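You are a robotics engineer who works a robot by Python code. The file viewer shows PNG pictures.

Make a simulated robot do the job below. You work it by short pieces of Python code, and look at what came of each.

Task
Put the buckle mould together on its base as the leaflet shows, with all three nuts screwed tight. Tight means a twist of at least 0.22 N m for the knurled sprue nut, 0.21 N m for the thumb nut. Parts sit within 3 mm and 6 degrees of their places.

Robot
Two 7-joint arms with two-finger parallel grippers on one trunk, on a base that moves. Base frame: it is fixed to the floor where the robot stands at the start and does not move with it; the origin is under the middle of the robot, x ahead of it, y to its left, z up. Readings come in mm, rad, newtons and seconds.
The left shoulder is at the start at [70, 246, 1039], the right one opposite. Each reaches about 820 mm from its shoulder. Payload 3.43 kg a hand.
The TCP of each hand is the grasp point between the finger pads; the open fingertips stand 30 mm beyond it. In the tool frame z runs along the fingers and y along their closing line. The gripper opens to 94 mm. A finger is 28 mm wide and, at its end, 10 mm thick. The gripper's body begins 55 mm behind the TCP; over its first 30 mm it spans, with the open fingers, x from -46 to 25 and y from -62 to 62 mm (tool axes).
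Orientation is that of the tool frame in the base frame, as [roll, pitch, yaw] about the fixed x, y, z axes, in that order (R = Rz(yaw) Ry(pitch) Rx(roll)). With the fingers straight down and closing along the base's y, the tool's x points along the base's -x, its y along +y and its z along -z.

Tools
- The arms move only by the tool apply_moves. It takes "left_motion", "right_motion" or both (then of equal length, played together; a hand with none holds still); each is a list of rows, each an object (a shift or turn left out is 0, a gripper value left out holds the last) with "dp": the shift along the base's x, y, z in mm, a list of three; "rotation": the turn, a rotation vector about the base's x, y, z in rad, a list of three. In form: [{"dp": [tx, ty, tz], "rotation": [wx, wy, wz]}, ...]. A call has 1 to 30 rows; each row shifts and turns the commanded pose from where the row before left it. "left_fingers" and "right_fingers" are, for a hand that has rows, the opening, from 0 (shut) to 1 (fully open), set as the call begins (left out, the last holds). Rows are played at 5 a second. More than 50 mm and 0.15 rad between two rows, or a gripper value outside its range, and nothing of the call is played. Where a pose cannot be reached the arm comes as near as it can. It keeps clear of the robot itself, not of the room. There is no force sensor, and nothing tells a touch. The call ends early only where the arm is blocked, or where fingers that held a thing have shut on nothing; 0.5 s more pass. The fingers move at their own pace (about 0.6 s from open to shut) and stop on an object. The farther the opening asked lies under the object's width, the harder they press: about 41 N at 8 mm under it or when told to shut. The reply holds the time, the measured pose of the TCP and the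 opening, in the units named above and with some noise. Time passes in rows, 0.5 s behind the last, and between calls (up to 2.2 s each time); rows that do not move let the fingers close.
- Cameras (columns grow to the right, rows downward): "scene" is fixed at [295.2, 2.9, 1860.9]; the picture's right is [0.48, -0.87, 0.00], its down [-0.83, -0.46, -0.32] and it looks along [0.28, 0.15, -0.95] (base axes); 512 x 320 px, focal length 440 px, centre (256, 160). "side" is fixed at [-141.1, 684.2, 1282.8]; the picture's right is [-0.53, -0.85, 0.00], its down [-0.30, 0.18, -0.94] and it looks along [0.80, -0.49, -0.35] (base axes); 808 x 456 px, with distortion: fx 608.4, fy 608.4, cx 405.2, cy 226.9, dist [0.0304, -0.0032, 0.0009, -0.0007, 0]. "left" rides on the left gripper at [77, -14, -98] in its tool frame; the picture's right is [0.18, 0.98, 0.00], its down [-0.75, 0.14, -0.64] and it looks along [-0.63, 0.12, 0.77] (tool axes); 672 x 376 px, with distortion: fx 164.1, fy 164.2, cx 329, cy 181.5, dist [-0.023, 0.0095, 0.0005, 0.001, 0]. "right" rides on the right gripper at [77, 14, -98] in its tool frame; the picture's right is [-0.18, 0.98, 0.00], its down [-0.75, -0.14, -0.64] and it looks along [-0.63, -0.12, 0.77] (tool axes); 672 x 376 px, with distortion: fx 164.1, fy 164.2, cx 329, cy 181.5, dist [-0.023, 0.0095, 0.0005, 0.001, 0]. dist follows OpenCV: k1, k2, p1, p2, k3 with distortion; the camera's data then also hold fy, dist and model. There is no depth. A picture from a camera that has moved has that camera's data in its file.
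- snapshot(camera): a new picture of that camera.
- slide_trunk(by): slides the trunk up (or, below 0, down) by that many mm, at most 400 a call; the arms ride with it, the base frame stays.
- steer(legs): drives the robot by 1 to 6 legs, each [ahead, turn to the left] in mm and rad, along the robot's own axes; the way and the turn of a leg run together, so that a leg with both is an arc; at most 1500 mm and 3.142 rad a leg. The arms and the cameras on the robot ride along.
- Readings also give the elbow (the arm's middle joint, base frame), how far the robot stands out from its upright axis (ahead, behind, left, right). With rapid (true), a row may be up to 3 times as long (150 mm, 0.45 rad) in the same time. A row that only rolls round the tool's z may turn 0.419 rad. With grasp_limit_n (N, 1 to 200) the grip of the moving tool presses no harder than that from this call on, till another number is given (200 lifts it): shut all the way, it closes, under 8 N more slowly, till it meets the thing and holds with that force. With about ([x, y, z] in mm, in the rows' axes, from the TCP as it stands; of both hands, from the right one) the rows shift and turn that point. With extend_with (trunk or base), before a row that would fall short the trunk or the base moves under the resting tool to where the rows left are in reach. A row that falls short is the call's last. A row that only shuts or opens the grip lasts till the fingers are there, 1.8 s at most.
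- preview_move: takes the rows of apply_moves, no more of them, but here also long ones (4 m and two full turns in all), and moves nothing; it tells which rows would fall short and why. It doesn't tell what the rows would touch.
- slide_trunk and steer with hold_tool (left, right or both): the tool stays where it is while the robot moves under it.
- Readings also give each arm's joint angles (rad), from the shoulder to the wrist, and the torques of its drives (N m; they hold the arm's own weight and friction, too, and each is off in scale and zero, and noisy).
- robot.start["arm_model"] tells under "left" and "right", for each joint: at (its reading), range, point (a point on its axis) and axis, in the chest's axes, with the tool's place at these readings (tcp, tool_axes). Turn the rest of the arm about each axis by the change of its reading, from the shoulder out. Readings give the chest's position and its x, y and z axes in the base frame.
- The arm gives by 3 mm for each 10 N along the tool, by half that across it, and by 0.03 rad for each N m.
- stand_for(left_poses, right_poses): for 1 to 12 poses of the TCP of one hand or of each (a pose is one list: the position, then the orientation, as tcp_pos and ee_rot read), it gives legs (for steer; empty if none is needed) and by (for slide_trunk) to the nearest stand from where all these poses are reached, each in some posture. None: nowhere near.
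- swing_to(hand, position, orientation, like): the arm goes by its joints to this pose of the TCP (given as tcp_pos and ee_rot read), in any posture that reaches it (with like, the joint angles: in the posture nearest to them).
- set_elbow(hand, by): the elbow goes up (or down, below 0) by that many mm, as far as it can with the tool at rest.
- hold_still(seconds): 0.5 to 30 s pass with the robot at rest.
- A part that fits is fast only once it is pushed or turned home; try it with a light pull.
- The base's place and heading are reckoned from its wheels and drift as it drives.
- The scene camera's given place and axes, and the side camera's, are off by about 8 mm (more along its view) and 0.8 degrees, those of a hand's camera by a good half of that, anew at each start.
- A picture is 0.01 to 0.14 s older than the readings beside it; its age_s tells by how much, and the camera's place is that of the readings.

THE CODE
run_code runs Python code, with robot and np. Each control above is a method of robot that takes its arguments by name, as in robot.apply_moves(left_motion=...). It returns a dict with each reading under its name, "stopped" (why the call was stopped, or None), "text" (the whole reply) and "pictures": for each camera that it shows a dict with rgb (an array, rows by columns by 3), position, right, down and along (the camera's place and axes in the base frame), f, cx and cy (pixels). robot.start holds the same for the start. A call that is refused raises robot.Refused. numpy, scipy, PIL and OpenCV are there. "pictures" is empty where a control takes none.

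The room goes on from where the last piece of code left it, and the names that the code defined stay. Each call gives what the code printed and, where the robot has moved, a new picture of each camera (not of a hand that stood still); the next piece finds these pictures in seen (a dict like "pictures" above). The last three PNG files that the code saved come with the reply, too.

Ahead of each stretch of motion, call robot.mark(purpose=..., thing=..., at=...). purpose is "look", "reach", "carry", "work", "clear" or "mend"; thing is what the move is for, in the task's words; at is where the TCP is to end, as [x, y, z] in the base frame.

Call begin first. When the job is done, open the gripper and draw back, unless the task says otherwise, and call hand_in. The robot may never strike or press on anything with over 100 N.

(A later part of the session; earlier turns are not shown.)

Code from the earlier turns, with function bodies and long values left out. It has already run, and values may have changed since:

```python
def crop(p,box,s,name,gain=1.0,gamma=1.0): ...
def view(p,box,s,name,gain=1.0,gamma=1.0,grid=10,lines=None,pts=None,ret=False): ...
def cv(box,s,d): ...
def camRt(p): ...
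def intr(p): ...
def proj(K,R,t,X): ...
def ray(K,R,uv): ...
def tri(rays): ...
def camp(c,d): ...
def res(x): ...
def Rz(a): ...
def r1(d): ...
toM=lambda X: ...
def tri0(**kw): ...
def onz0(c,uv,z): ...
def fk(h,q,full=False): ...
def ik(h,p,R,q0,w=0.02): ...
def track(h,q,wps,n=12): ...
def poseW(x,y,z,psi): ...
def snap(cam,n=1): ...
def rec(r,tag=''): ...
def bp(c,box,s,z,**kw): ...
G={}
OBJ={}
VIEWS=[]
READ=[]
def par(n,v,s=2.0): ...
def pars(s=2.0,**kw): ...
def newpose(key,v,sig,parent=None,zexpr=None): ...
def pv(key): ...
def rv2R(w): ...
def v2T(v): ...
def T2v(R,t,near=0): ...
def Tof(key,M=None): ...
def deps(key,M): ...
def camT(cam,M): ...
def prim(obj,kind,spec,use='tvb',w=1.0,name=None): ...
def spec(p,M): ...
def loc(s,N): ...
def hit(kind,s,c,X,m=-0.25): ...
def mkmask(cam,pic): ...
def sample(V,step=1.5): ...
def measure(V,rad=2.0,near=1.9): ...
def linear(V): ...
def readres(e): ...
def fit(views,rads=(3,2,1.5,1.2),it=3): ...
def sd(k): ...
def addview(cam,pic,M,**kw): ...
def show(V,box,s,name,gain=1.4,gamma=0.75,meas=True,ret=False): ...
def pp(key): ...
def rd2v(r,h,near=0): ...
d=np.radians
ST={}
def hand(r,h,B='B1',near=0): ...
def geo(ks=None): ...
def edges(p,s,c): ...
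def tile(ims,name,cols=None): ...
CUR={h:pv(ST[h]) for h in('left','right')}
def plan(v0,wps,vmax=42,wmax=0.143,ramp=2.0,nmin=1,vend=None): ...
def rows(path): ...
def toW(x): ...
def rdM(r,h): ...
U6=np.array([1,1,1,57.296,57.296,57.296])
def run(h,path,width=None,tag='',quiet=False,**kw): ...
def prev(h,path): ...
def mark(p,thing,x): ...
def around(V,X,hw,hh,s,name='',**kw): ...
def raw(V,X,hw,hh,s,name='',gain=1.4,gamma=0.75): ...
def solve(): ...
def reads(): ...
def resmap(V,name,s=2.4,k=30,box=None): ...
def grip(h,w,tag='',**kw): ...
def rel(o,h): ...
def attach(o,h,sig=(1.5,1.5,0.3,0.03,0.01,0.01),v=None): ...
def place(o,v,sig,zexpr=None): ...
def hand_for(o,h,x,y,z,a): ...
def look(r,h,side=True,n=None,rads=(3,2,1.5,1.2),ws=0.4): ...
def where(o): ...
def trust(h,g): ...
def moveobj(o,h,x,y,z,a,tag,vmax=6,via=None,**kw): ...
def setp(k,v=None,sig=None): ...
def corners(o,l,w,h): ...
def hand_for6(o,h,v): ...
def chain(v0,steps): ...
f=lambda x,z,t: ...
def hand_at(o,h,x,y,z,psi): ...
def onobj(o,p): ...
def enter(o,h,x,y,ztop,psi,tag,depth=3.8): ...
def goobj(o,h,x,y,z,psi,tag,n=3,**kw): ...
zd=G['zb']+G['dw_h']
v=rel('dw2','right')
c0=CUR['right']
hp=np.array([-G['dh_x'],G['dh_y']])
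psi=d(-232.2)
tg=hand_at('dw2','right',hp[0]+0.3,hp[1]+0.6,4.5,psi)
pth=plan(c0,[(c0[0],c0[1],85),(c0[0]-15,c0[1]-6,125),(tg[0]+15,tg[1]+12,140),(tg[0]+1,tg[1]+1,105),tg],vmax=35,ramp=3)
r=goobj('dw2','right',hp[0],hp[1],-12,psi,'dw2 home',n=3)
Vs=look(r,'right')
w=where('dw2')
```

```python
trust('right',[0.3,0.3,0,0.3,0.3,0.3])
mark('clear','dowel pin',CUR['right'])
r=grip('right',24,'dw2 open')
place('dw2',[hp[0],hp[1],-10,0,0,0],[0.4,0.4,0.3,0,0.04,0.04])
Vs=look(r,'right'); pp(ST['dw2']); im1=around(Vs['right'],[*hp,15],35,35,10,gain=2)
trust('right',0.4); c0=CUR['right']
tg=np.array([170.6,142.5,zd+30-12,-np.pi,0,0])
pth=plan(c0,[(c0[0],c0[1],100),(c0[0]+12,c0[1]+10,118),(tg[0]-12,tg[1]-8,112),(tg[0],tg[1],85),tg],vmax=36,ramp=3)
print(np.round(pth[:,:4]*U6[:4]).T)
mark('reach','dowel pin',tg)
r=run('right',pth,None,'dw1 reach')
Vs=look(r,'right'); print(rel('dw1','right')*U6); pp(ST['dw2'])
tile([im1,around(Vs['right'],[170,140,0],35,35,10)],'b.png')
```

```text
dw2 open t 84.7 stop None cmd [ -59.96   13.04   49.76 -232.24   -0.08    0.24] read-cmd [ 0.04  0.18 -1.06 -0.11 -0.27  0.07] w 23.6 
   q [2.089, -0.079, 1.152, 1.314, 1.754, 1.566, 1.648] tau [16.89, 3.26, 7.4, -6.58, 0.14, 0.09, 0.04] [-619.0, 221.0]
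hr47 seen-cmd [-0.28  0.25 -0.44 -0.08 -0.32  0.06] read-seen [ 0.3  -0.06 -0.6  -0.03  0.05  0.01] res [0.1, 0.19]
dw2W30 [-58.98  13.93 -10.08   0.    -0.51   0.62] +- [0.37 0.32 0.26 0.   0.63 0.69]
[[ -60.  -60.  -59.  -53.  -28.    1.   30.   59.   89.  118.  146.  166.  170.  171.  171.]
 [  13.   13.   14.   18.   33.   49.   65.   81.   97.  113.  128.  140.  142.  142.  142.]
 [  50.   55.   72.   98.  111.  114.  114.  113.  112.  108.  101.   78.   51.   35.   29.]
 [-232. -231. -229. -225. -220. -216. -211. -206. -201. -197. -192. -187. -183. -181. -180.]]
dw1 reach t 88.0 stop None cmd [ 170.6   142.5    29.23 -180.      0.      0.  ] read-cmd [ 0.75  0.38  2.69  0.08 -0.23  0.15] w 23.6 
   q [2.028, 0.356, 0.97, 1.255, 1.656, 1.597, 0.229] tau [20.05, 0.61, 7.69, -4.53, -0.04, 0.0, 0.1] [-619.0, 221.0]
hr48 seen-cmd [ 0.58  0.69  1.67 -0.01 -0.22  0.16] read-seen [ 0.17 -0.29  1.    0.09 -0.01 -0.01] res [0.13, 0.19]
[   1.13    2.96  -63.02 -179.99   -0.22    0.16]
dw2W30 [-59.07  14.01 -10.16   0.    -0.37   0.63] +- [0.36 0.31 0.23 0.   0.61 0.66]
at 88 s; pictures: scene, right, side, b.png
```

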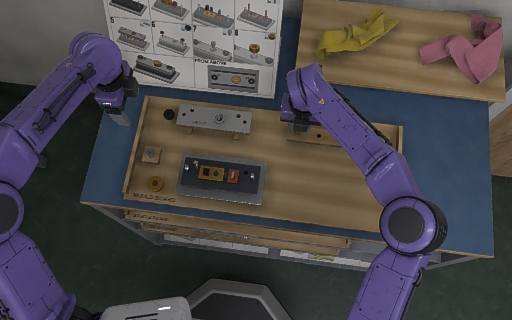

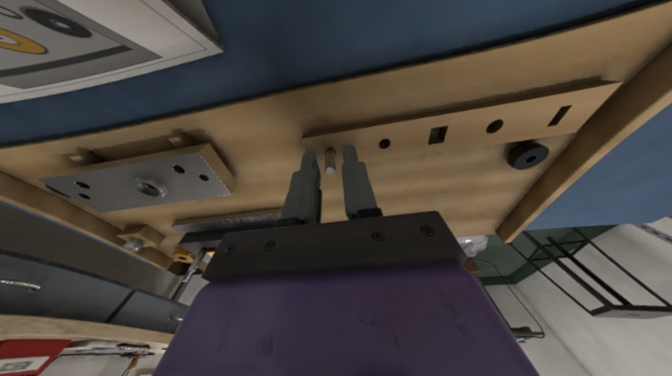

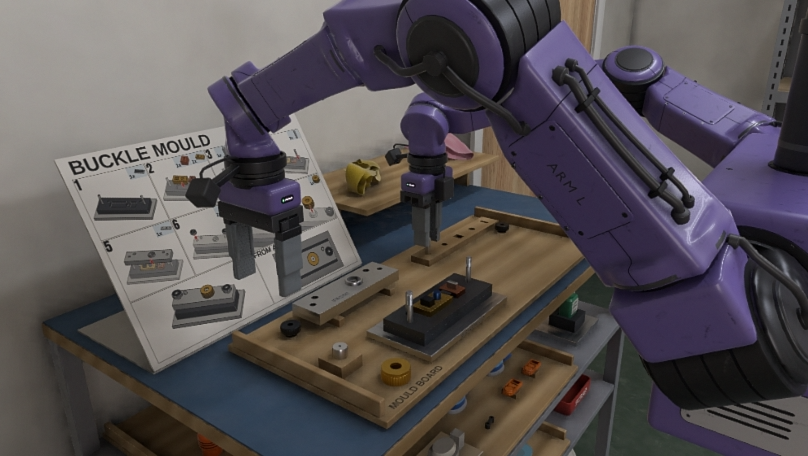

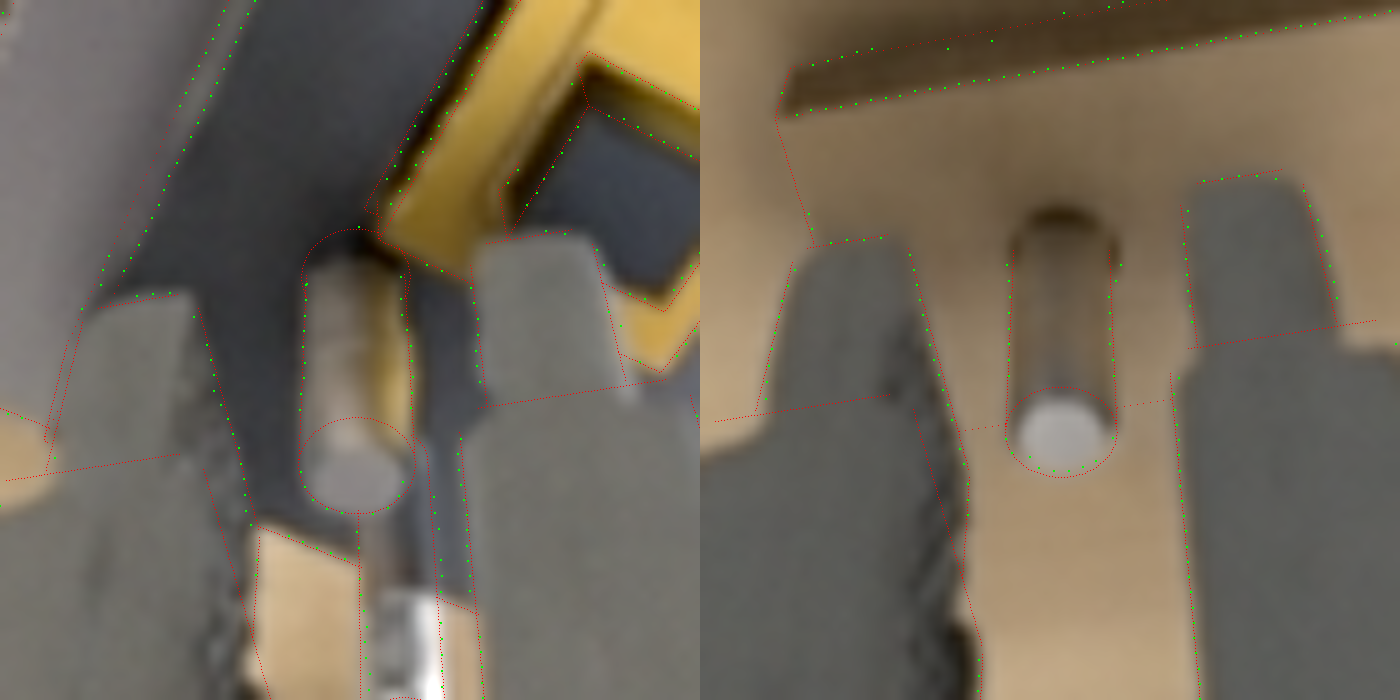

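```python
pars(0.5,dw_t=8.3,dw_c=0.9)
for o in('dw1','dw2'):
    OBJ[o]=[]; prim(o,'cyl','0,0,dw_d,dw_d,0,dw_h-dw_c-2.5','v',0.7); prim(o,'circ','0,0,dw_t,dw_t,0,dw_h'); OBJ[o][0]['only']='v'
_edges1=edges
def edges(p,s,c):
    E=_edges1(p,s,c)
    return [e for e in E if e[1]] if p.get('only') else E
G['dw_h']=44.0; par('dw_c',0.9,0)
trust('right',0.7)
v=np.array([170,143,zd+30-11.5,-np.pi,0,0])
r=run('right',[CUR['right'],v,v],0,'dw1 grip',grasp_limit_n=35)
fit([V for V in VIEWS if not V.get('off')],(1.2,)); geo('dw_t dw_h dw_d'); pp(ST['dw2']); pp('dw10'); pp('dw20')
place('dw1',pv('dw10'),[0.5,0.3,0.1,0,0.005,0.005],'zb')
Vs=look(r,'right',rads=(2,1.5,1.2)); v=rel('dw1','right'); print(v*U6)
assert 8<r['right_width']<11
v[0]=0; v[5]=0
attach('dw1','right',(0.15,0.4,0.2,0,0.01,0.003),v)
trust('right',0.5); c0=CUR['right']; hp=np.array([G['dh_x'],G['dh_y']]); psi=d(-127.8)
tg=hand_at('dw1','right',hp[0]-0.3,hp[1],4.5,psi)
mark('carry','dowel pin',hand_at('dw1','right',hp[0],hp[1],-10,psi))
pth=plan(c0,[(c0[0],c0[1],80),(c0[0]-15,c0[1]-8,115),(tg[0]+4,tg[1]+25,135),(tg[0],tg[1],105),tg],vmax=33,ramp=3)
print(np.round(pth[:,:4]*U6[:4]).T)
r=run('right',pth,None,'dw1 carry')
Vs=look(r,'right'); print(where('dw1'),hp); pp(ST['dw1']); pp(ST['dw2'])
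tile([around(Vs['right'],[*hp,15],35,35,10),around(Vs['side'],[*hp,20],25,25,14)],'b.png')
```

```text
dw1 grip t 88.9 stop None cmd [ 170.    143.     29.73 -180.      0.      0.  ] read-cmd [ 0.38 -0.38  1.57  0.02  0.23  0.32] w 8.4 
   q [2.03, 0.358, 0.974, 1.264, 1.653, 1.587, 0.239] tau [20.74, 0.91, 7.53, -5.25, -0.2, -0.05, 0.08] [-619.0, 221.0]
dw_t 7.64(0.08), dw_h 44.14(0.06), dw_d 9.93(0.05)
dw2W30 [-59.13  13.98 -10.03   0.    -0.27   0.14] +- [0.35 0.3  0.19 0.   0.52 0.59]
dw10 [169.88 139.98   0.     0.     0.     0.  ] +- [0.09 0.08 0.   0.   0.   0.  ]
dw20 [224.89 139.96   0.     0.     0.     0.  ] +- [0.1  0.08 0.   0.   0.   0.  ]
hr49 seen-cmd [-0.04 -0.15  0.64  0.02  0.19  0.22] read-seen [ 0.4  -0.2   0.9   0.01  0.04  0.1 ] res [0.13, 0.2]
[ -0.22   3.2  -62.45 179.98   0.09   0.16]
[[ 170.  170.  169.  166.  154.  134.  113.   93.   74.   60.   57.   56.   56.]
 [ 143.  143.  143.  141.  131.  113.   93.   71.   48.   26.   17.   16.   16.]
 [  30.   35.   50.   75.  100.  114.  122.  125.  124.  110.   87.   72.   67.]
 [-180. -179. -176. -171. -165. -160. -154. -148. -142. -136. -132. -129. -128.]]
dw1 carry t 91.8 stop None cmd [  56.21   15.84   66.95 -127.8     0.05    0.07] read-cmd [-0.27 -1.29  2.01 -0.04  0.06 -0.16] w 8.4 
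   q [2.159, 0.302, 1.145, 1.655, 1.651, 1.59, -0.216] tau [16.63, 1.73, 8.09, -5.47, -0.06, -0.03, 0.03] [-619.0, 221.0]
hr50 seen-cmd [ 0.04 -0.9   1.49 -0.08  0.13 -0.16] read-seen [-0.3  -0.39  0.52  0.05 -0.07  0.  ] res [0.11, 0.19]
[58.95 13.17  6.   52.1   0.2  -0.04] [58.96 13.94]
dw1H32 [ -0.04   3.26 -62.44 179.98  -0.05  -0.02] +- [0.12 0.28 0.2  0.   0.41 0.17]
dw2W30 [-59.04  14.06 -10.04   0.     0.23  -0.23] +- [0.3  0.27 0.15 0.   0.4  0.43]
at 92 s; pictures: scene, right, side, b.png
```

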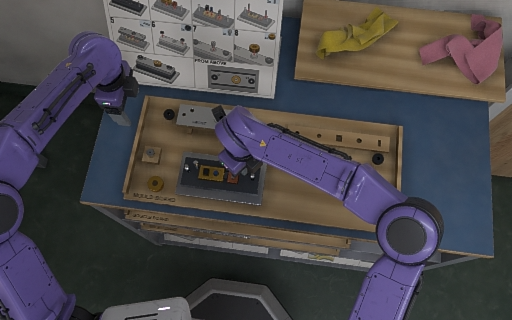

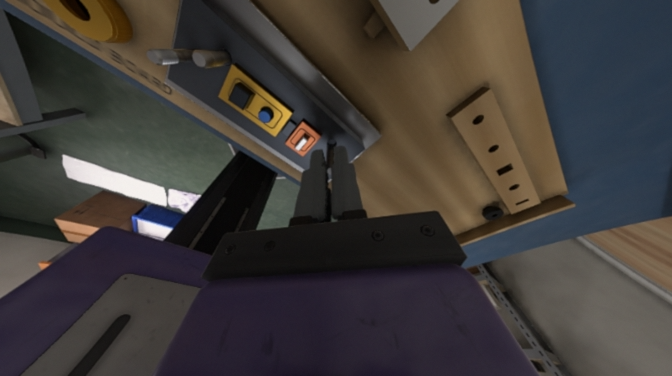

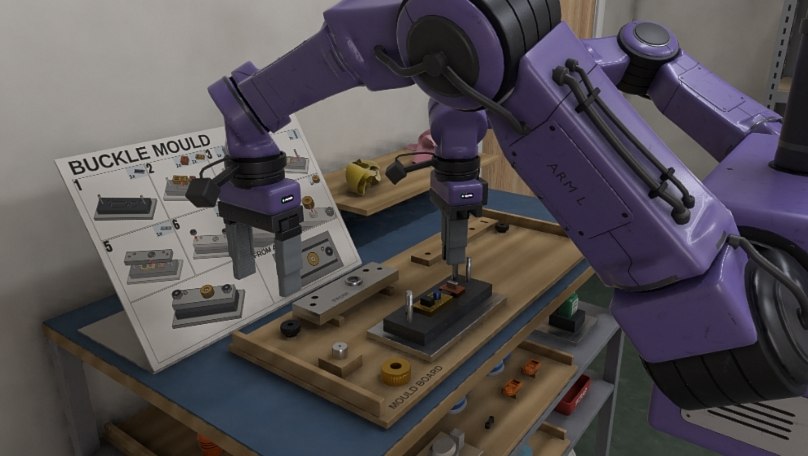

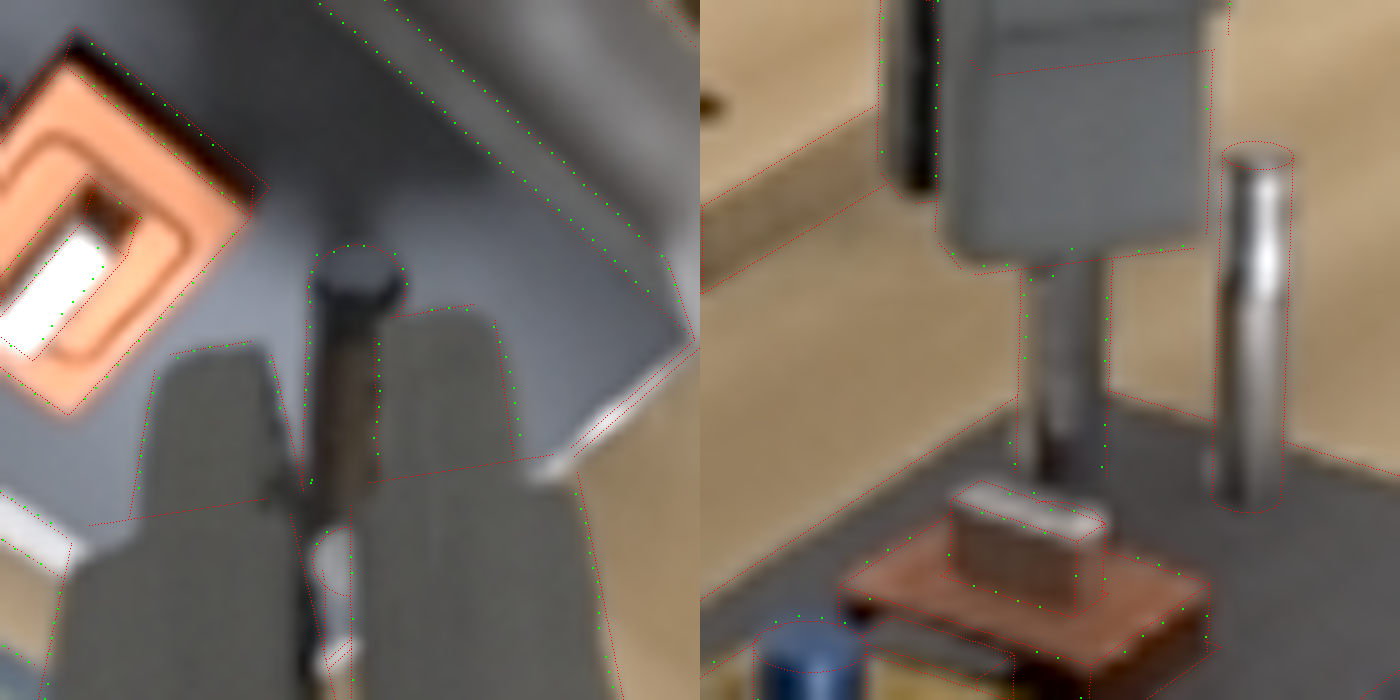

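```python
trust('right',0.65)
r=enter('dw1','right',hp[0],hp[1],0,psi,'dw1 enter',depth=4)
Vs=look(r,'right'); w=where('dw1'); print(w,hp)
if w[2]<-2.7:
    trust('right',0.55)
    r=goobj('dw1','right',hp[0],hp[1],-11.6,psi,'dw1 home',n=3)
    attach('dw1','right',(0.1,0.3,0.3,0,0.02,0.003))
    Vs=look(r,'right'); w=where('dw1'); print(w)
tile([around(Vs['right'],[*hp,15],35,35,10,gain=2),around(Vs['side'],[*hp,20],25,25,14)],'b.png')
```

```text
dw1 enter t 93.2 stop None cmd [  56.3    15.92   58.44 -127.8    -0.02   -0.06] read-cmd [ 0.49 -0.62 -1.88 -0.04  0.13 -0.03] w 8.4 
   q [2.14, 0.298, 1.138, 1.656, 1.642, 1.567, -0.202] tau [16.92, 1.62, 8.19, -5.86, -0.14, -0.14, 0.14] [-619.0, 221.0]
hr51 seen-cmd [-0.01  0.33 -1.37 -0.07  0.18 -0.08] read-seen [ 0.49 -0.94 -0.49  0.03 -0.05  0.05] res [0.12, 0.23]
[59.01 14.5  -5.36 52.11  0.22 -0.01] [58.96 13.94]
dw1 home t 94.5 stop None cmd [  56.25   15.93   50.82 -127.8    -0.05   -0.13] read-cmd [-1.2  -0.37  1.66  0.25  0.01  0.02] w 8.4 
   q [2.129, 0.298, 1.134, 1.658, 1.639, 1.56, -0.202] tau [14.55, 0.73, 6.66, -4.2, 0.24, 0.1, 0.03] [-619.0, 221.0]
hr52 seen-cmd [ 0.   -0.17  1.46  0.24  0.07 -0.01] read-seen [-1.17 -0.2   0.2   0.01 -0.06  0.03] res [0.12, 0.27]
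[ 58.99  13.88 -10.12  52.43   0.12   0.11]
at 94 s; pictures: scene, right, side, b.png
```

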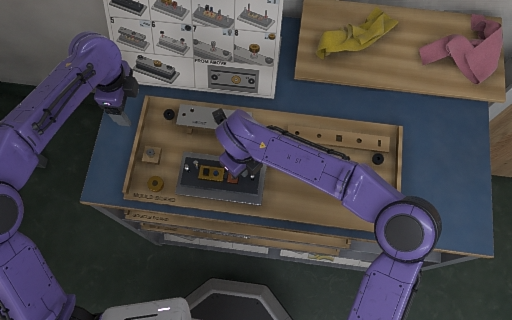

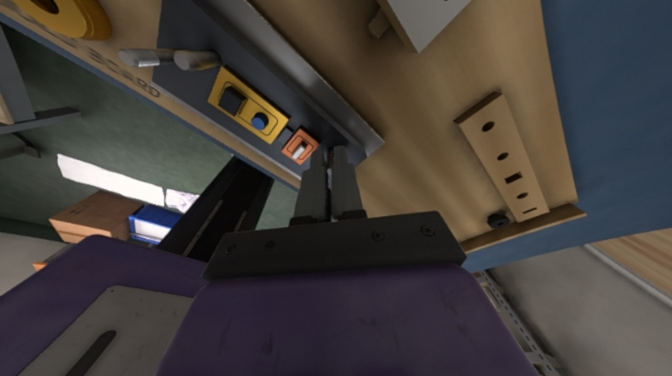

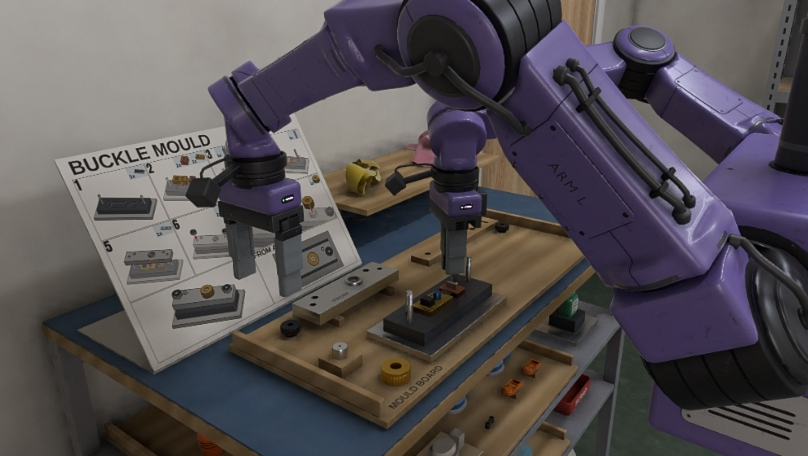

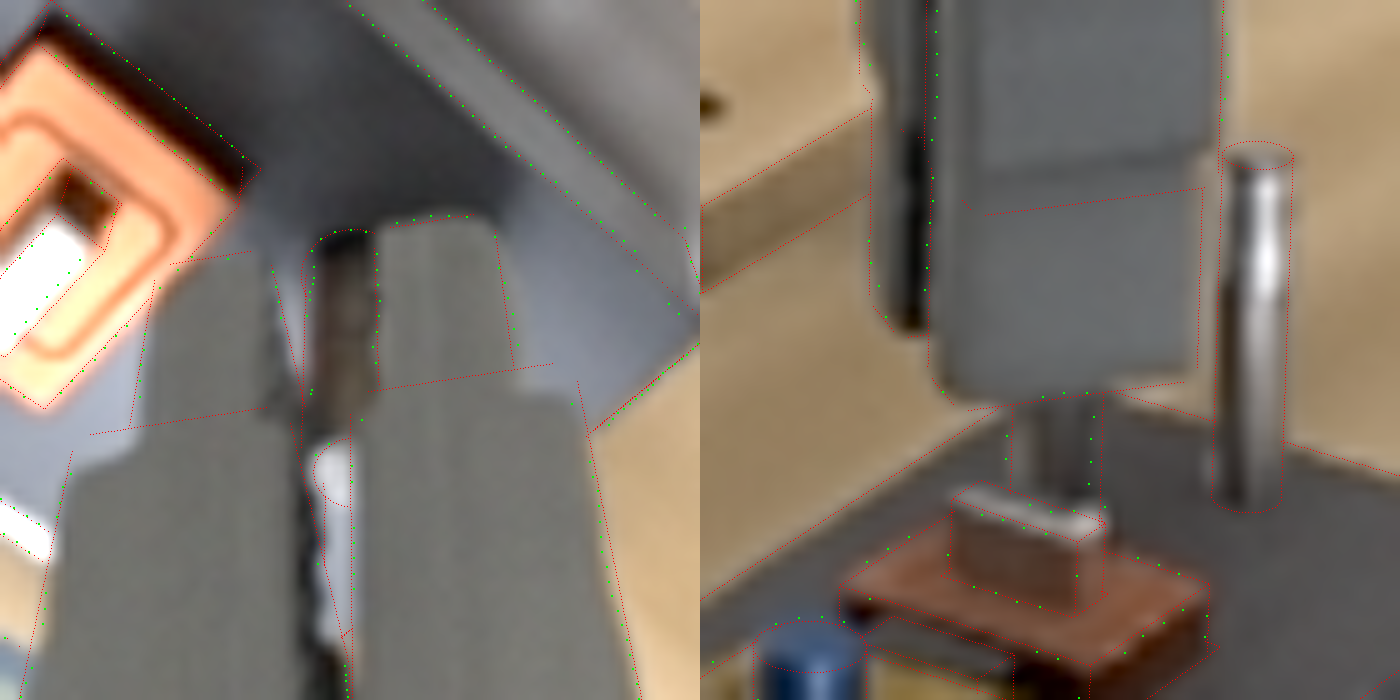

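```python
trust('right',[0.3,0.3,0,0.3,0.3,0.3])
mark('clear','dowel pin',CUR['right'])
r=grip('right',40,'dw1 open')
place('dw1',[hp[0],hp[1],-10,0,0,0],[0.4,0.4,0.3,0,0.04,0.04])
Vs=look(r,'right'); pp(ST['dw1']); im1=around(Vs['right'],[*hp,15],35,35,10,gain=2)
trust('right',0.4); c0=CUR['right']; c=pv('nutR0')
tg=np.array([c[0]+0.5,c[1],G['zb']+10+30,-np.pi,0,0])
pth=plan(c0,[(c0[0],c0[1],100),(c0[0]+10,c0[1]+12,118),(tg[0]-15,tg[1]-4,108),(tg[0],tg[1],70),tg],vmax=36,ramp=3)
print(np.round(pth[:,:4]*U6[:4]).T)
mark('reach','thumb nut',tg)
r=run('right',pth,None,'nutR reach')
Vs=look(r,'right'); print(rel('nutR','right')*U6); pp(ST['dw1']); geo('tn_d tn_h tn_z tn_d2 tn_i')
tile([im1,around(Vs['right'],[c[0],c[1],-18],35,35,10)],'b.png')
pp('top0'); geo('tp_l tp_w tp_h tp_z ts_d td_d st_d')
trust('left',0.6); c0=CUR['left']; c=pv('top0'); zt=G['zb']+G['tp_z']
tgL=np.array([c[0],c[1],zt+2+30,c[3]-np.pi/2,0,0])
pthL=plan(c0,[(tgL[0]-30,tgL[1]-3,110),(tgL[0],tgL[1],70),tgL],vmax=34,ramp=3)
print(np.round(pthL[:,:4]*U6[:4]).T)
mark('reach','top plate',tgL)
r=run('left',pthL,None,'top reach')
Vs=look(r,'left'); print(rel('top','left')*U6)
show(Vs['left'],(150,0,520,240),4,'a.png')
```

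```text
dw1 open t 95.0 stop None cmd [  56.25   15.87   50.82 -127.73   -0.03   -0.13] read-cmd [-0.68  0.13 -1.34  0.18 -0.08 -0.07] w 40.6 
   q [2.126, 0.298, 1.133, 1.66, 1.637, 1.557, -0.201] tau [17.26, 1.74, 8.55, -5.15, 0.08, 0.02, 0.15] [-619.0, 221.0]
hr53 seen-cmd [-0.08  0.14 -1.11  0.25 -0.05 -0.06] read-seen [-0.58 -0.01 -0.23 -0.07 -0.03 -0.01] res [0.12, 0.2]
dw1W34 [ 58.93  13.97 -10.02   0.     0.33  -0.16] +- [0.32 0.33 0.29 0.   0.52 0.49]
[[  56.   56.   57.   65.   94.  127.  159.  192.  225.  257.  290.  322.  352.  370.  373.  374.  374.]
 [  16.   16.   16.   21.   31.   40.   48.   56.   63.   71.   78.   86.   92.   97.   97.   98.   98.]
 [  50.   56.   73.   99.  110.  112.  113.  112.  111.  108.  104.   98.   86.   58.   30.   14.    8.]
 [-128. -128. -130. -134. -138. -142. -146. -150. -154. -158. -162. -166. -170. -174. -177. -179. -180.]]
nutR reach t 98.7 stop None cmd [ 373.98   97.62    7.9  -180.      0.      0.  ] read-cmd [ 0.44 -1.84 -1.21  0.14  0.17  0.03] w 40.6 
   q [2.185, 0.89, 0.785, 1.562, 1.501, 1.557, 0.014] tau [16.41, -2.86, 9.06, -3.52, -0.01, -0.07, 0.1] [-619.0, 221.0]
hr54 seen-cmd [ 0.76 -1.75 -0.63  0.06  0.14  0.05] read-seen [-0.32 -0.09 -0.57  0.08  0.03 -0.02] res [0.19, 0.15]
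[  1.24  -1.65 -39.38 179.95   0.14   0.05]
dw1W34 [ 59.06  13.78 -10.07   0.     0.11  -0.3 ] +- [0.27 0.24 0.13 0.   0.39 0.42]
tn_d 27.95(0.05), tn_h 16.01(0.05), tn_z 6.60(0.09), tn_d2 17.96(0.24), tn_i 8.65(0.05)
top0 [-39.97 145.     0.     0.     0.     0.  ] +- [0.03 0.05 0.   0.01 0.   0.  ]
tp_l 184.01(0.07), tp_w 56.07(0.03), tp_h 17.86(0.03), tp_z 12.22(0.04), ts_d 9.34(0.04), td_d 10.75(0.04), st_d 7.69(0.04)
[[-225. -220. -205. -181. -151. -122.  -94.  -68.  -49.  -41.  -40.  -40.]
 [ 110.  111.  114.  119.  125.  131.  136.  141.  144.  145.  145.  145.]
 [ 115.  114.  114.  112.  109.  103.   94.   79.   56.   32.   17.   12.]
 [ -90.  -90.  -90.  -90.  -90.  -90.  -90.  -90.  -90.  -90.  -90.  -90.]]
top reach t 101.4 stop None cmd [-39.97 145.    12.13 -90.     0.     0.  ] read-cmd [-1.59  0.95 -0.52  0.21 -0.02  0.06] w 72.1 
   q [2.225, -0.091, 0.391, 1.162, 0.077, -1.299, -0.763] tau [16.43, 2.01, 2.41, -8.18, -0.09, 0.14, 0.11] [-619.0, 221.0]
hl55 seen-cmd [-1.84  1.24 -0.19  0.15 -0.11 -0.03] read-seen [ 0.25 -0.28 -0.33  0.05  0.08  0.09] res [0.16, 0.21]
[  1.19   1.82 -31.81  89.85  -0.03   0.11]
at 101 s; pictures: scene, right, left, side, b.png, a.png
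```

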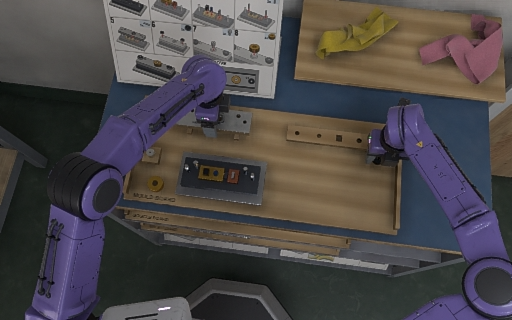

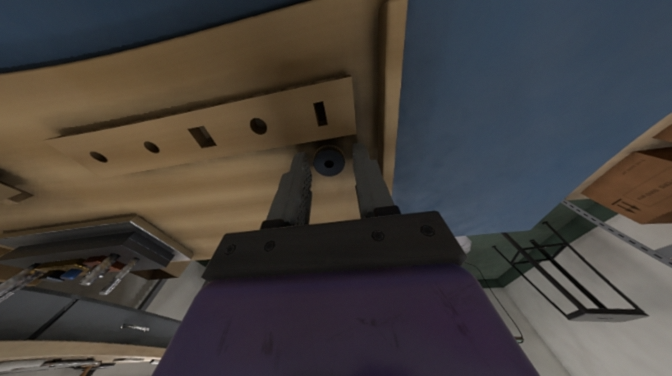

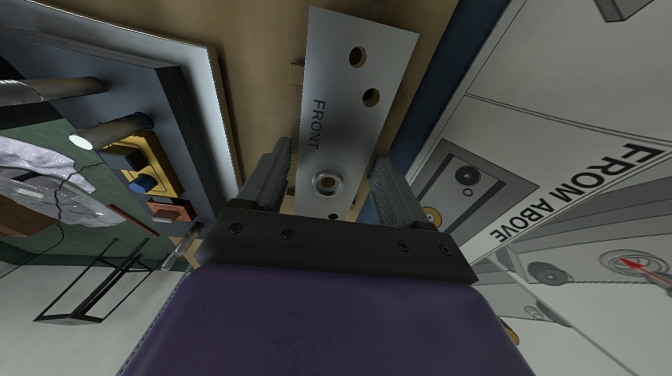

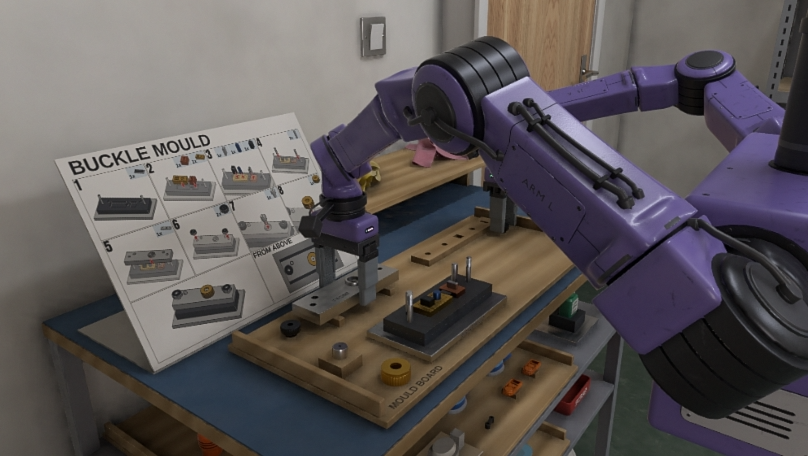

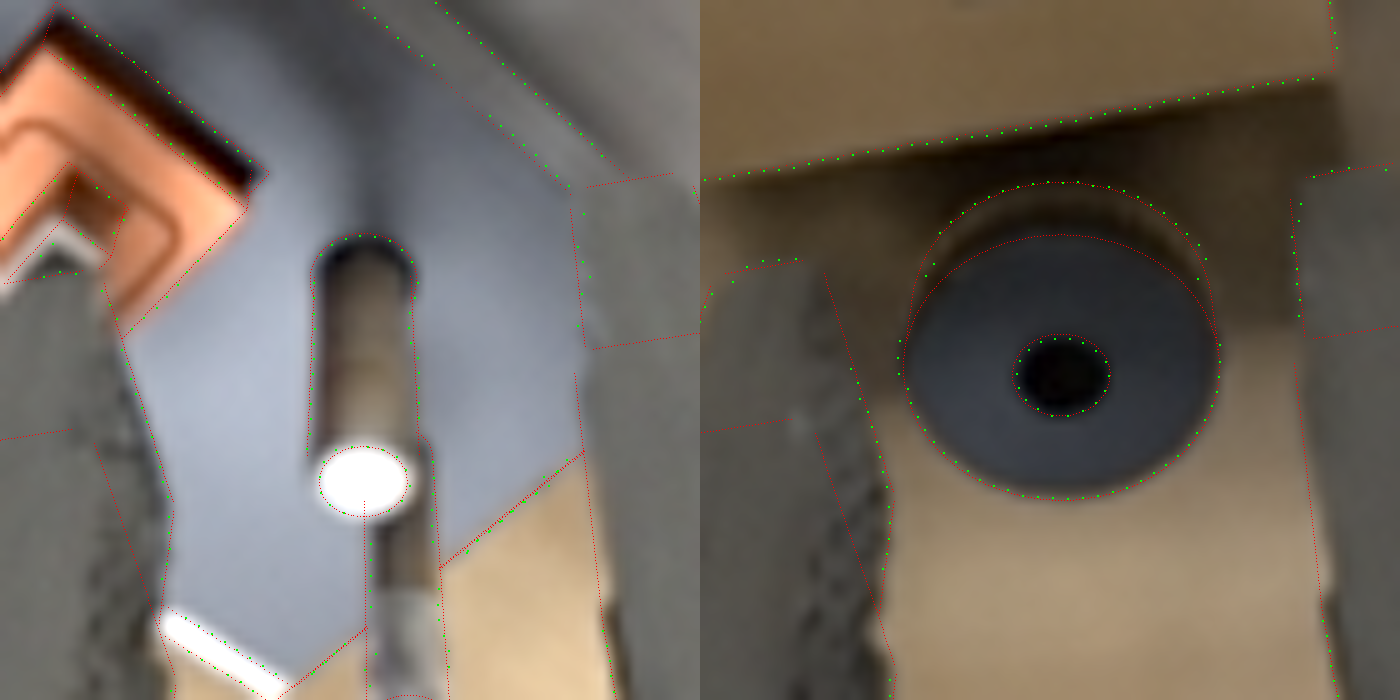

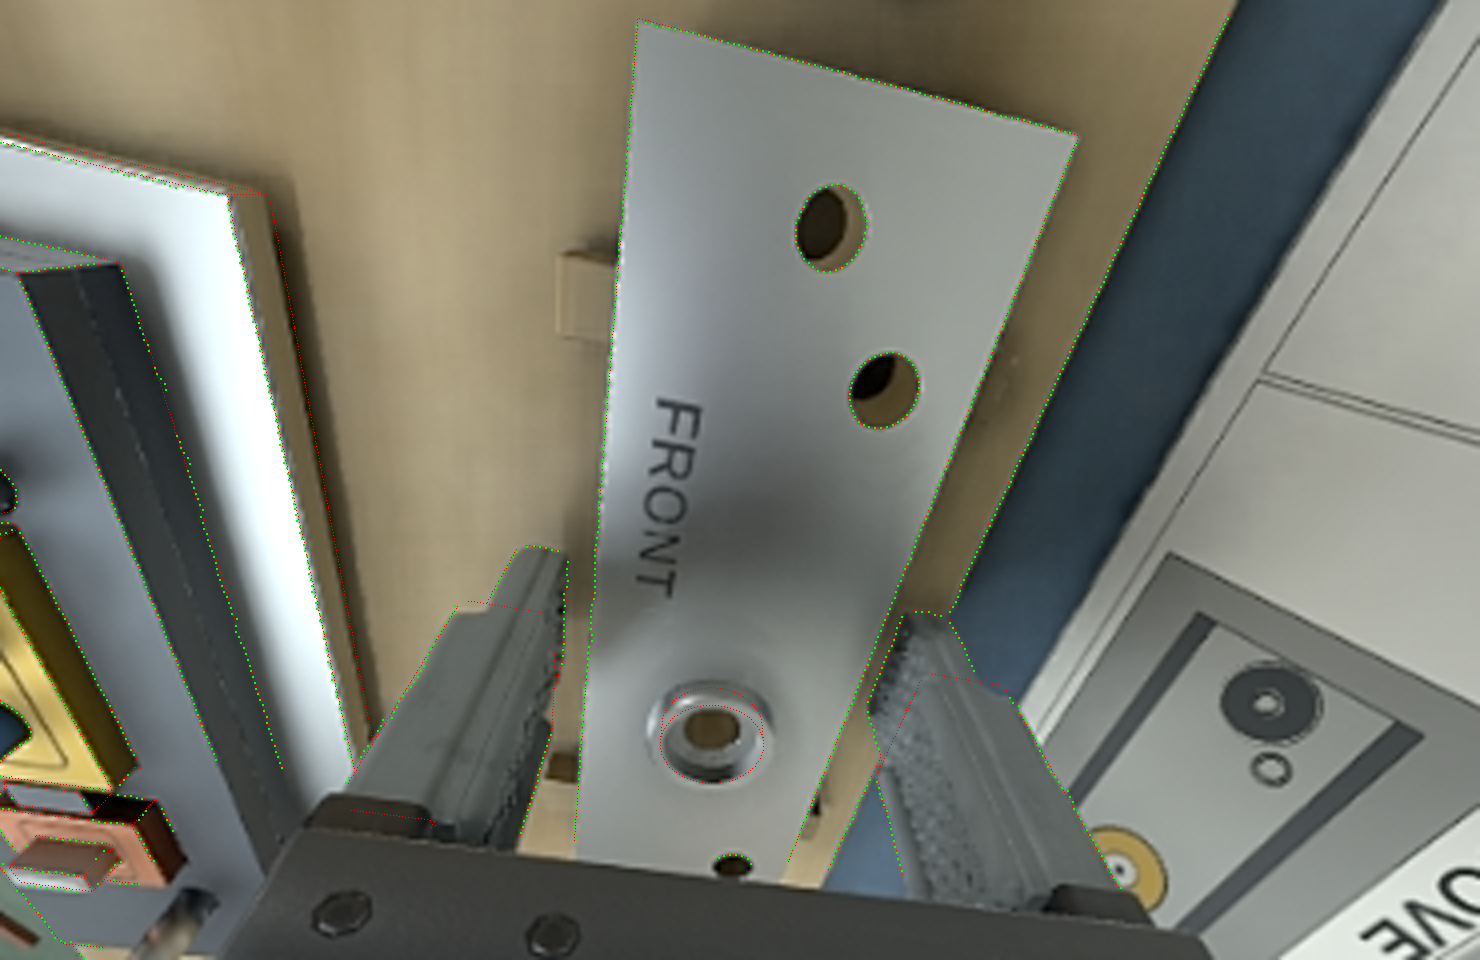

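```python
trust('left',0.7)
r=run('left',[CUR['left'],tgL,tgL],0,'top grip',grasp_limit_n=200)
place('top',pv('top0'),[1,1,0.1,0.01,0.002,0.002],'zb+tp_z')
Vs=look(r,'left',rads=(2,1.5,1.2)); v=rel('top','left'); print(v*U6); pp(ST['top']); pp(ST['dw1']); pp(ST['dw2'])
tau0=np.array(r['left_joint torques'])
ims=[]
for V in VIEWS:
    if V['cam'] in('left','right') and V['M'][V['cam']] in('hr26','hr51','hl55','hr33'):
        x=76.9 if V['M'][V['cam']] in('hr26','hr33') else -76.9
        ims.append(around(V,[x,0,30],32,22,11,gain=1.8))
tile(ims,'a.png',2)
```

```text
top grip t 102.4 stop None cmd [-39.97 145.    12.13 -90.     0.     0.  ] read-cmd [-1.33  0.53 -0.62  0.09 -0.02  0.06] w 56.1 
   q [2.229, -0.091, 0.391, 1.166, 0.077, -1.297, -0.763] tau [17.28, 0.7, 4.01, -7.82, 0.33, 0.25, 0.17] [-619.0, 221.0]
hl56 seen-cmd [-1.58  0.74 -0.42  0.03 -0.12 -0.04] read-seen [ 0.25 -0.2  -0.2   0.06  0.1   0.09] res [0.15, 0.12]
[  0.1    1.75 -31.62  89.94  -0.06   0.12]
topW35 [-39.78 145.57  -0.05  -0.03  -0.01   0.02] +- [0.09 0.1  0.07 0.07 0.11 0.07]
dw1W34 [ 59.07  13.79 -10.15   0.     0.16  -0.32] +- [0.26 0.23 0.1  0.   0.38 0.41]
dw2W30 [-59.18  13.97 -10.04   0.     0.26  -0.04] +- [0.09 0.12 0.07 0.   0.18 0.13]
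at 102 s; pictures: scene, left, side, a.png
```

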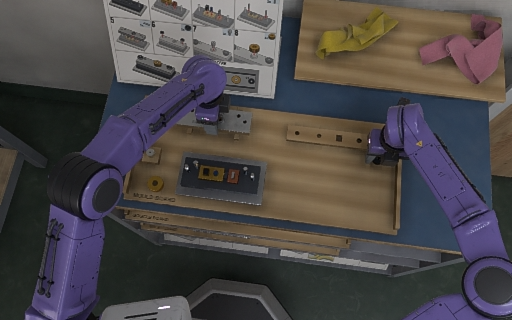

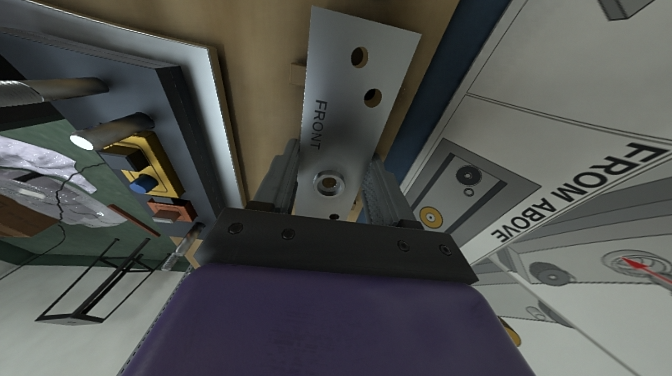

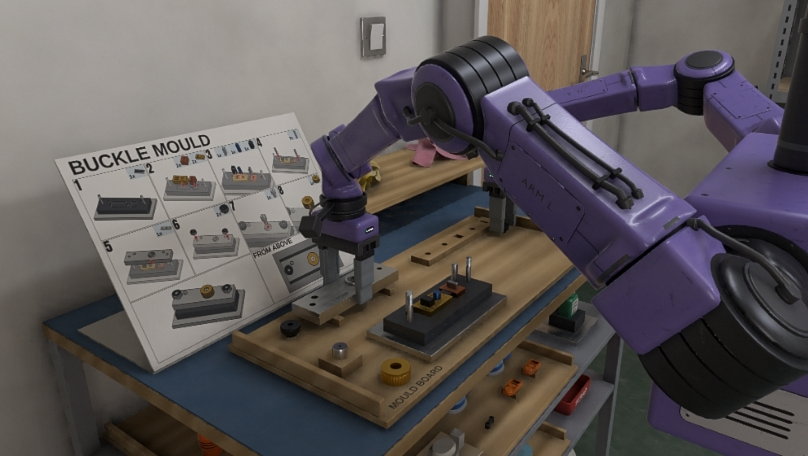

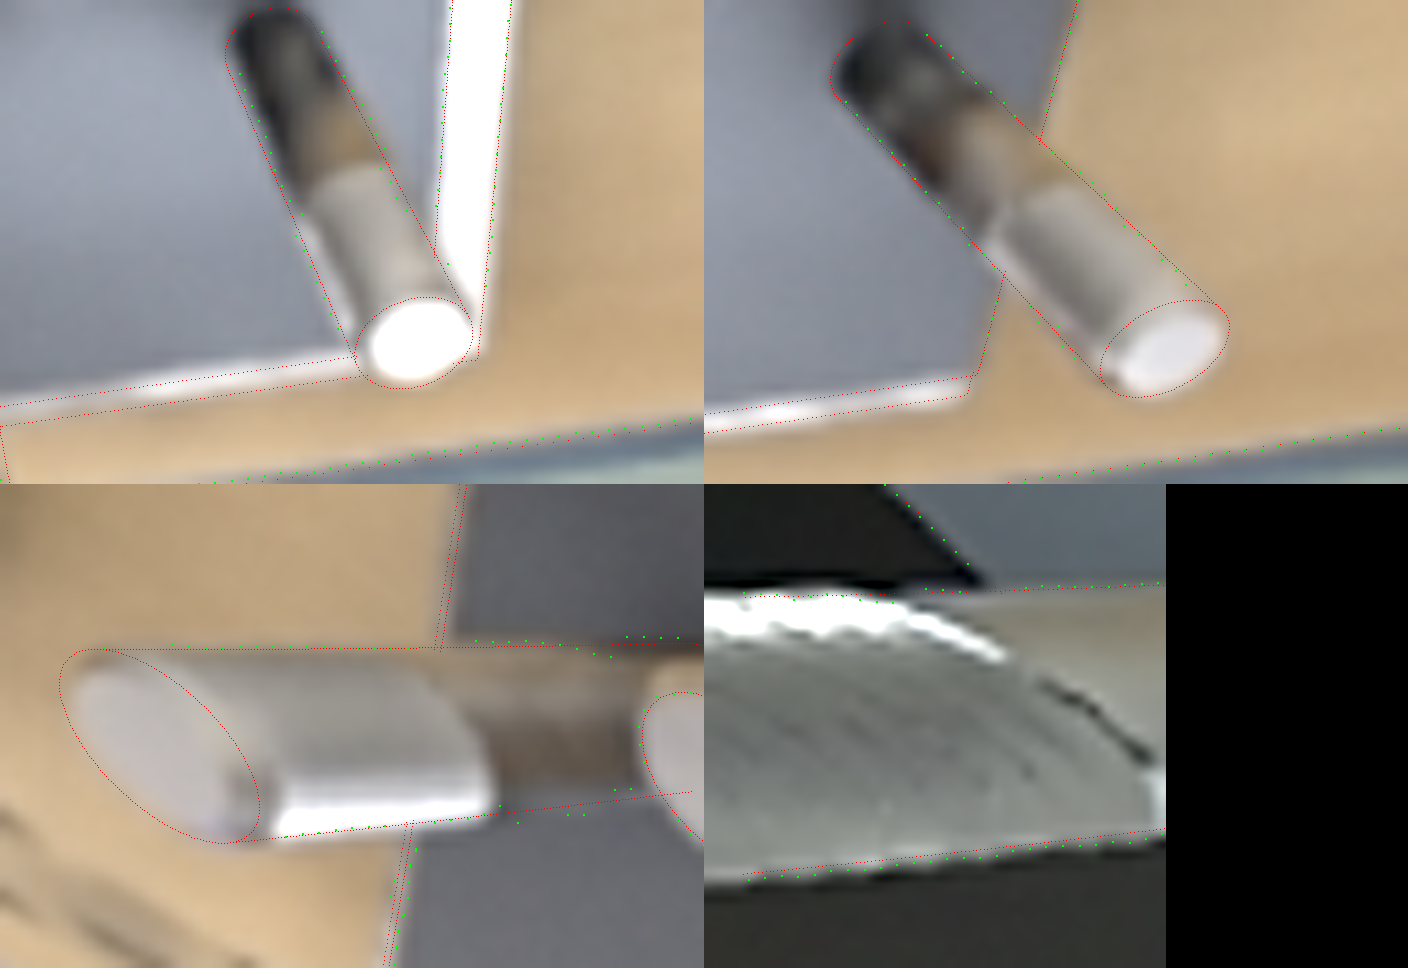

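```python
par('st_h',41.9,0)
v[0]=0; v[3]=np.pi/2; v[5]=0
attach('top','left',(0.2,0.4,0.3,0.003,0.02,0.003),v)
c0=CUR['left']
tg=hand_for('top','left',0,0,52,0)
mark('carry','top plate',hand_for('top','left',0,0,8,0))
pth=plan(c0,[(c0[0],c0[1],65),(c0[0]+3,c0[1]-10,105),(tg[0]-4,tg[1]+15,118),(tg[0],tg[1],100),tg],vmax=24,ramp=3)
print(np.round(pth[:,:4]*U6[:4]).T)
r=run('left',pth,None,'top carry')
Vs=look(r,'left'); print(where('top')); pp(ST['top'])
def holes(): 
    for x,y in((-G['st_x'],0),(G['st_x'],0)): print('  hole-stud',onobj('top',[x,y,0])-[x,y,0])
holes()
show(Vs['left'],(150,0,520,240),4,'a.png'); around(Vs['side'],[0,0,35],80,55,9,'b.png')
```

```text
[[-40. -40. -40. -40. -38. -35. -30. -24. -18. -13.  -7.  -3.  -2.  -2.]
 [145. 145. 145. 144. 140. 128. 108.  86.  64.  41.  19.   3.   0.  -0.]
 [ 12.  16.  28.  47.  70.  90. 101. 108. 111. 112. 109.  99.  88.  84.]
 [-90. -90. -90. -90. -90. -90. -90. -90. -90. -90. -90. -90. -90. -90.]]
top carry t 106.2 stop None cmd [ -1.79  -0.    83.62 -90.    -0.    -0.06] read-cmd [-0.39 -0.54  0.39 -0.02  0.21  0.4 ] w 56.1 
   q [2.733, -0.059, 0.548, 1.765, 0.124, -1.178, -0.614] tau [16.34, 7.62, 3.19, -11.77, 0.06, 0.09, 0.22] [-619.0, 221.0]
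Traceback (most recent call last):
  File "code55", line 11, in <module>
    Vs=look(r,'left'); print(where('top')); pp(ST['top'])
  File "code19", line 10, in look
    fit([Vs[h]],rads)
    ~~~^^^^^^^^^^^^^^
  File "code16", line 9, in solve
    _solve0()
    ~~~~~~~^^
KeyError: 'st_h'
at 106 s; pictures: scene, left, side
```

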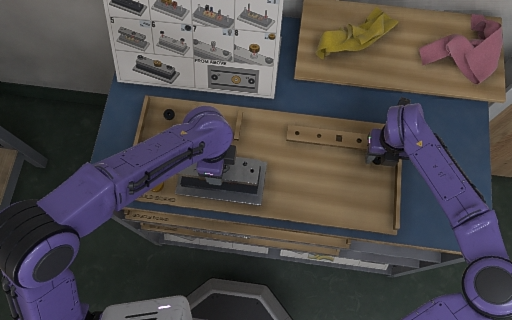

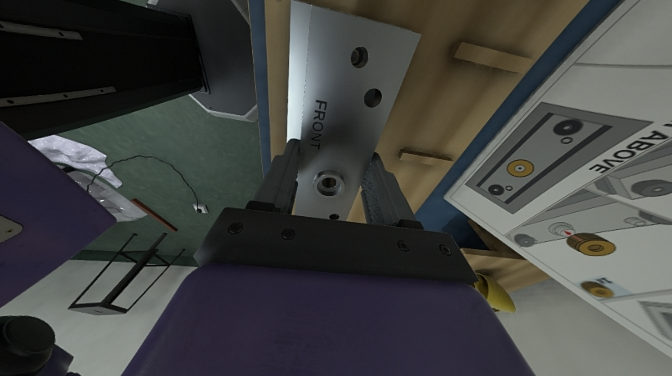

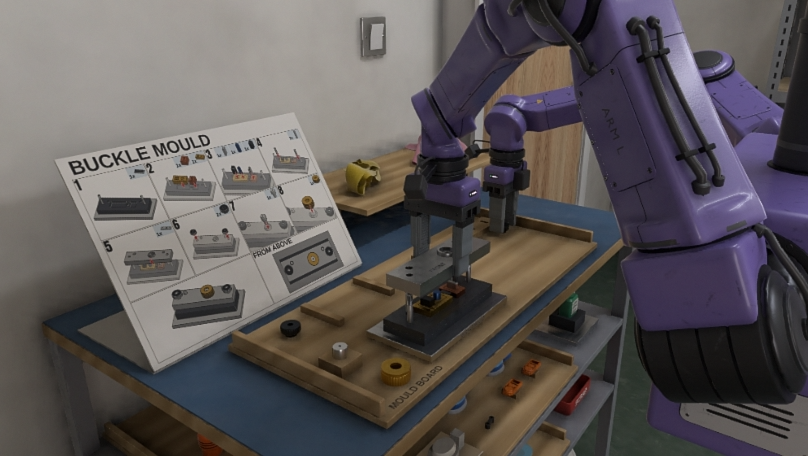

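```python
par('st_h',41.9,0.1); VIEWS.pop(); READ.pop()
Vs=look(r,'left'); print(where('top')); pp(ST['top'])
def holes(): 
    for x,y in((-G['st_x'],0),(G['st_x'],0)): print('  hole-stud',onobj('top',[x,y,0])-[x,y,0])
holes()
show(Vs['left'],(150,0,520,240),4,'a.png'); around(Vs['side'],[0,0,35],80,55,9,'b.png')
```

```text
hl58 seen-cmd [-0.15 -0.01  0.03 -0.04  0.17  0.24] read-seen [-0.23 -0.52  0.34  0.02  0.03  0.16] res [0.15, 0.13]
[-0.35  0.01 52.   -0.01  0.19  0.26]
topH36 [  0.07   1.69 -31.65  90.03  -0.08   0.02] +- [0.08 0.07 0.17 0.06 0.1  0.15]
  hole-stud [-0.35  0.03 52.35]
  hole-stud [-0.35 -0.   51.65]
at 106 s; pictures: a.png, b.png
```

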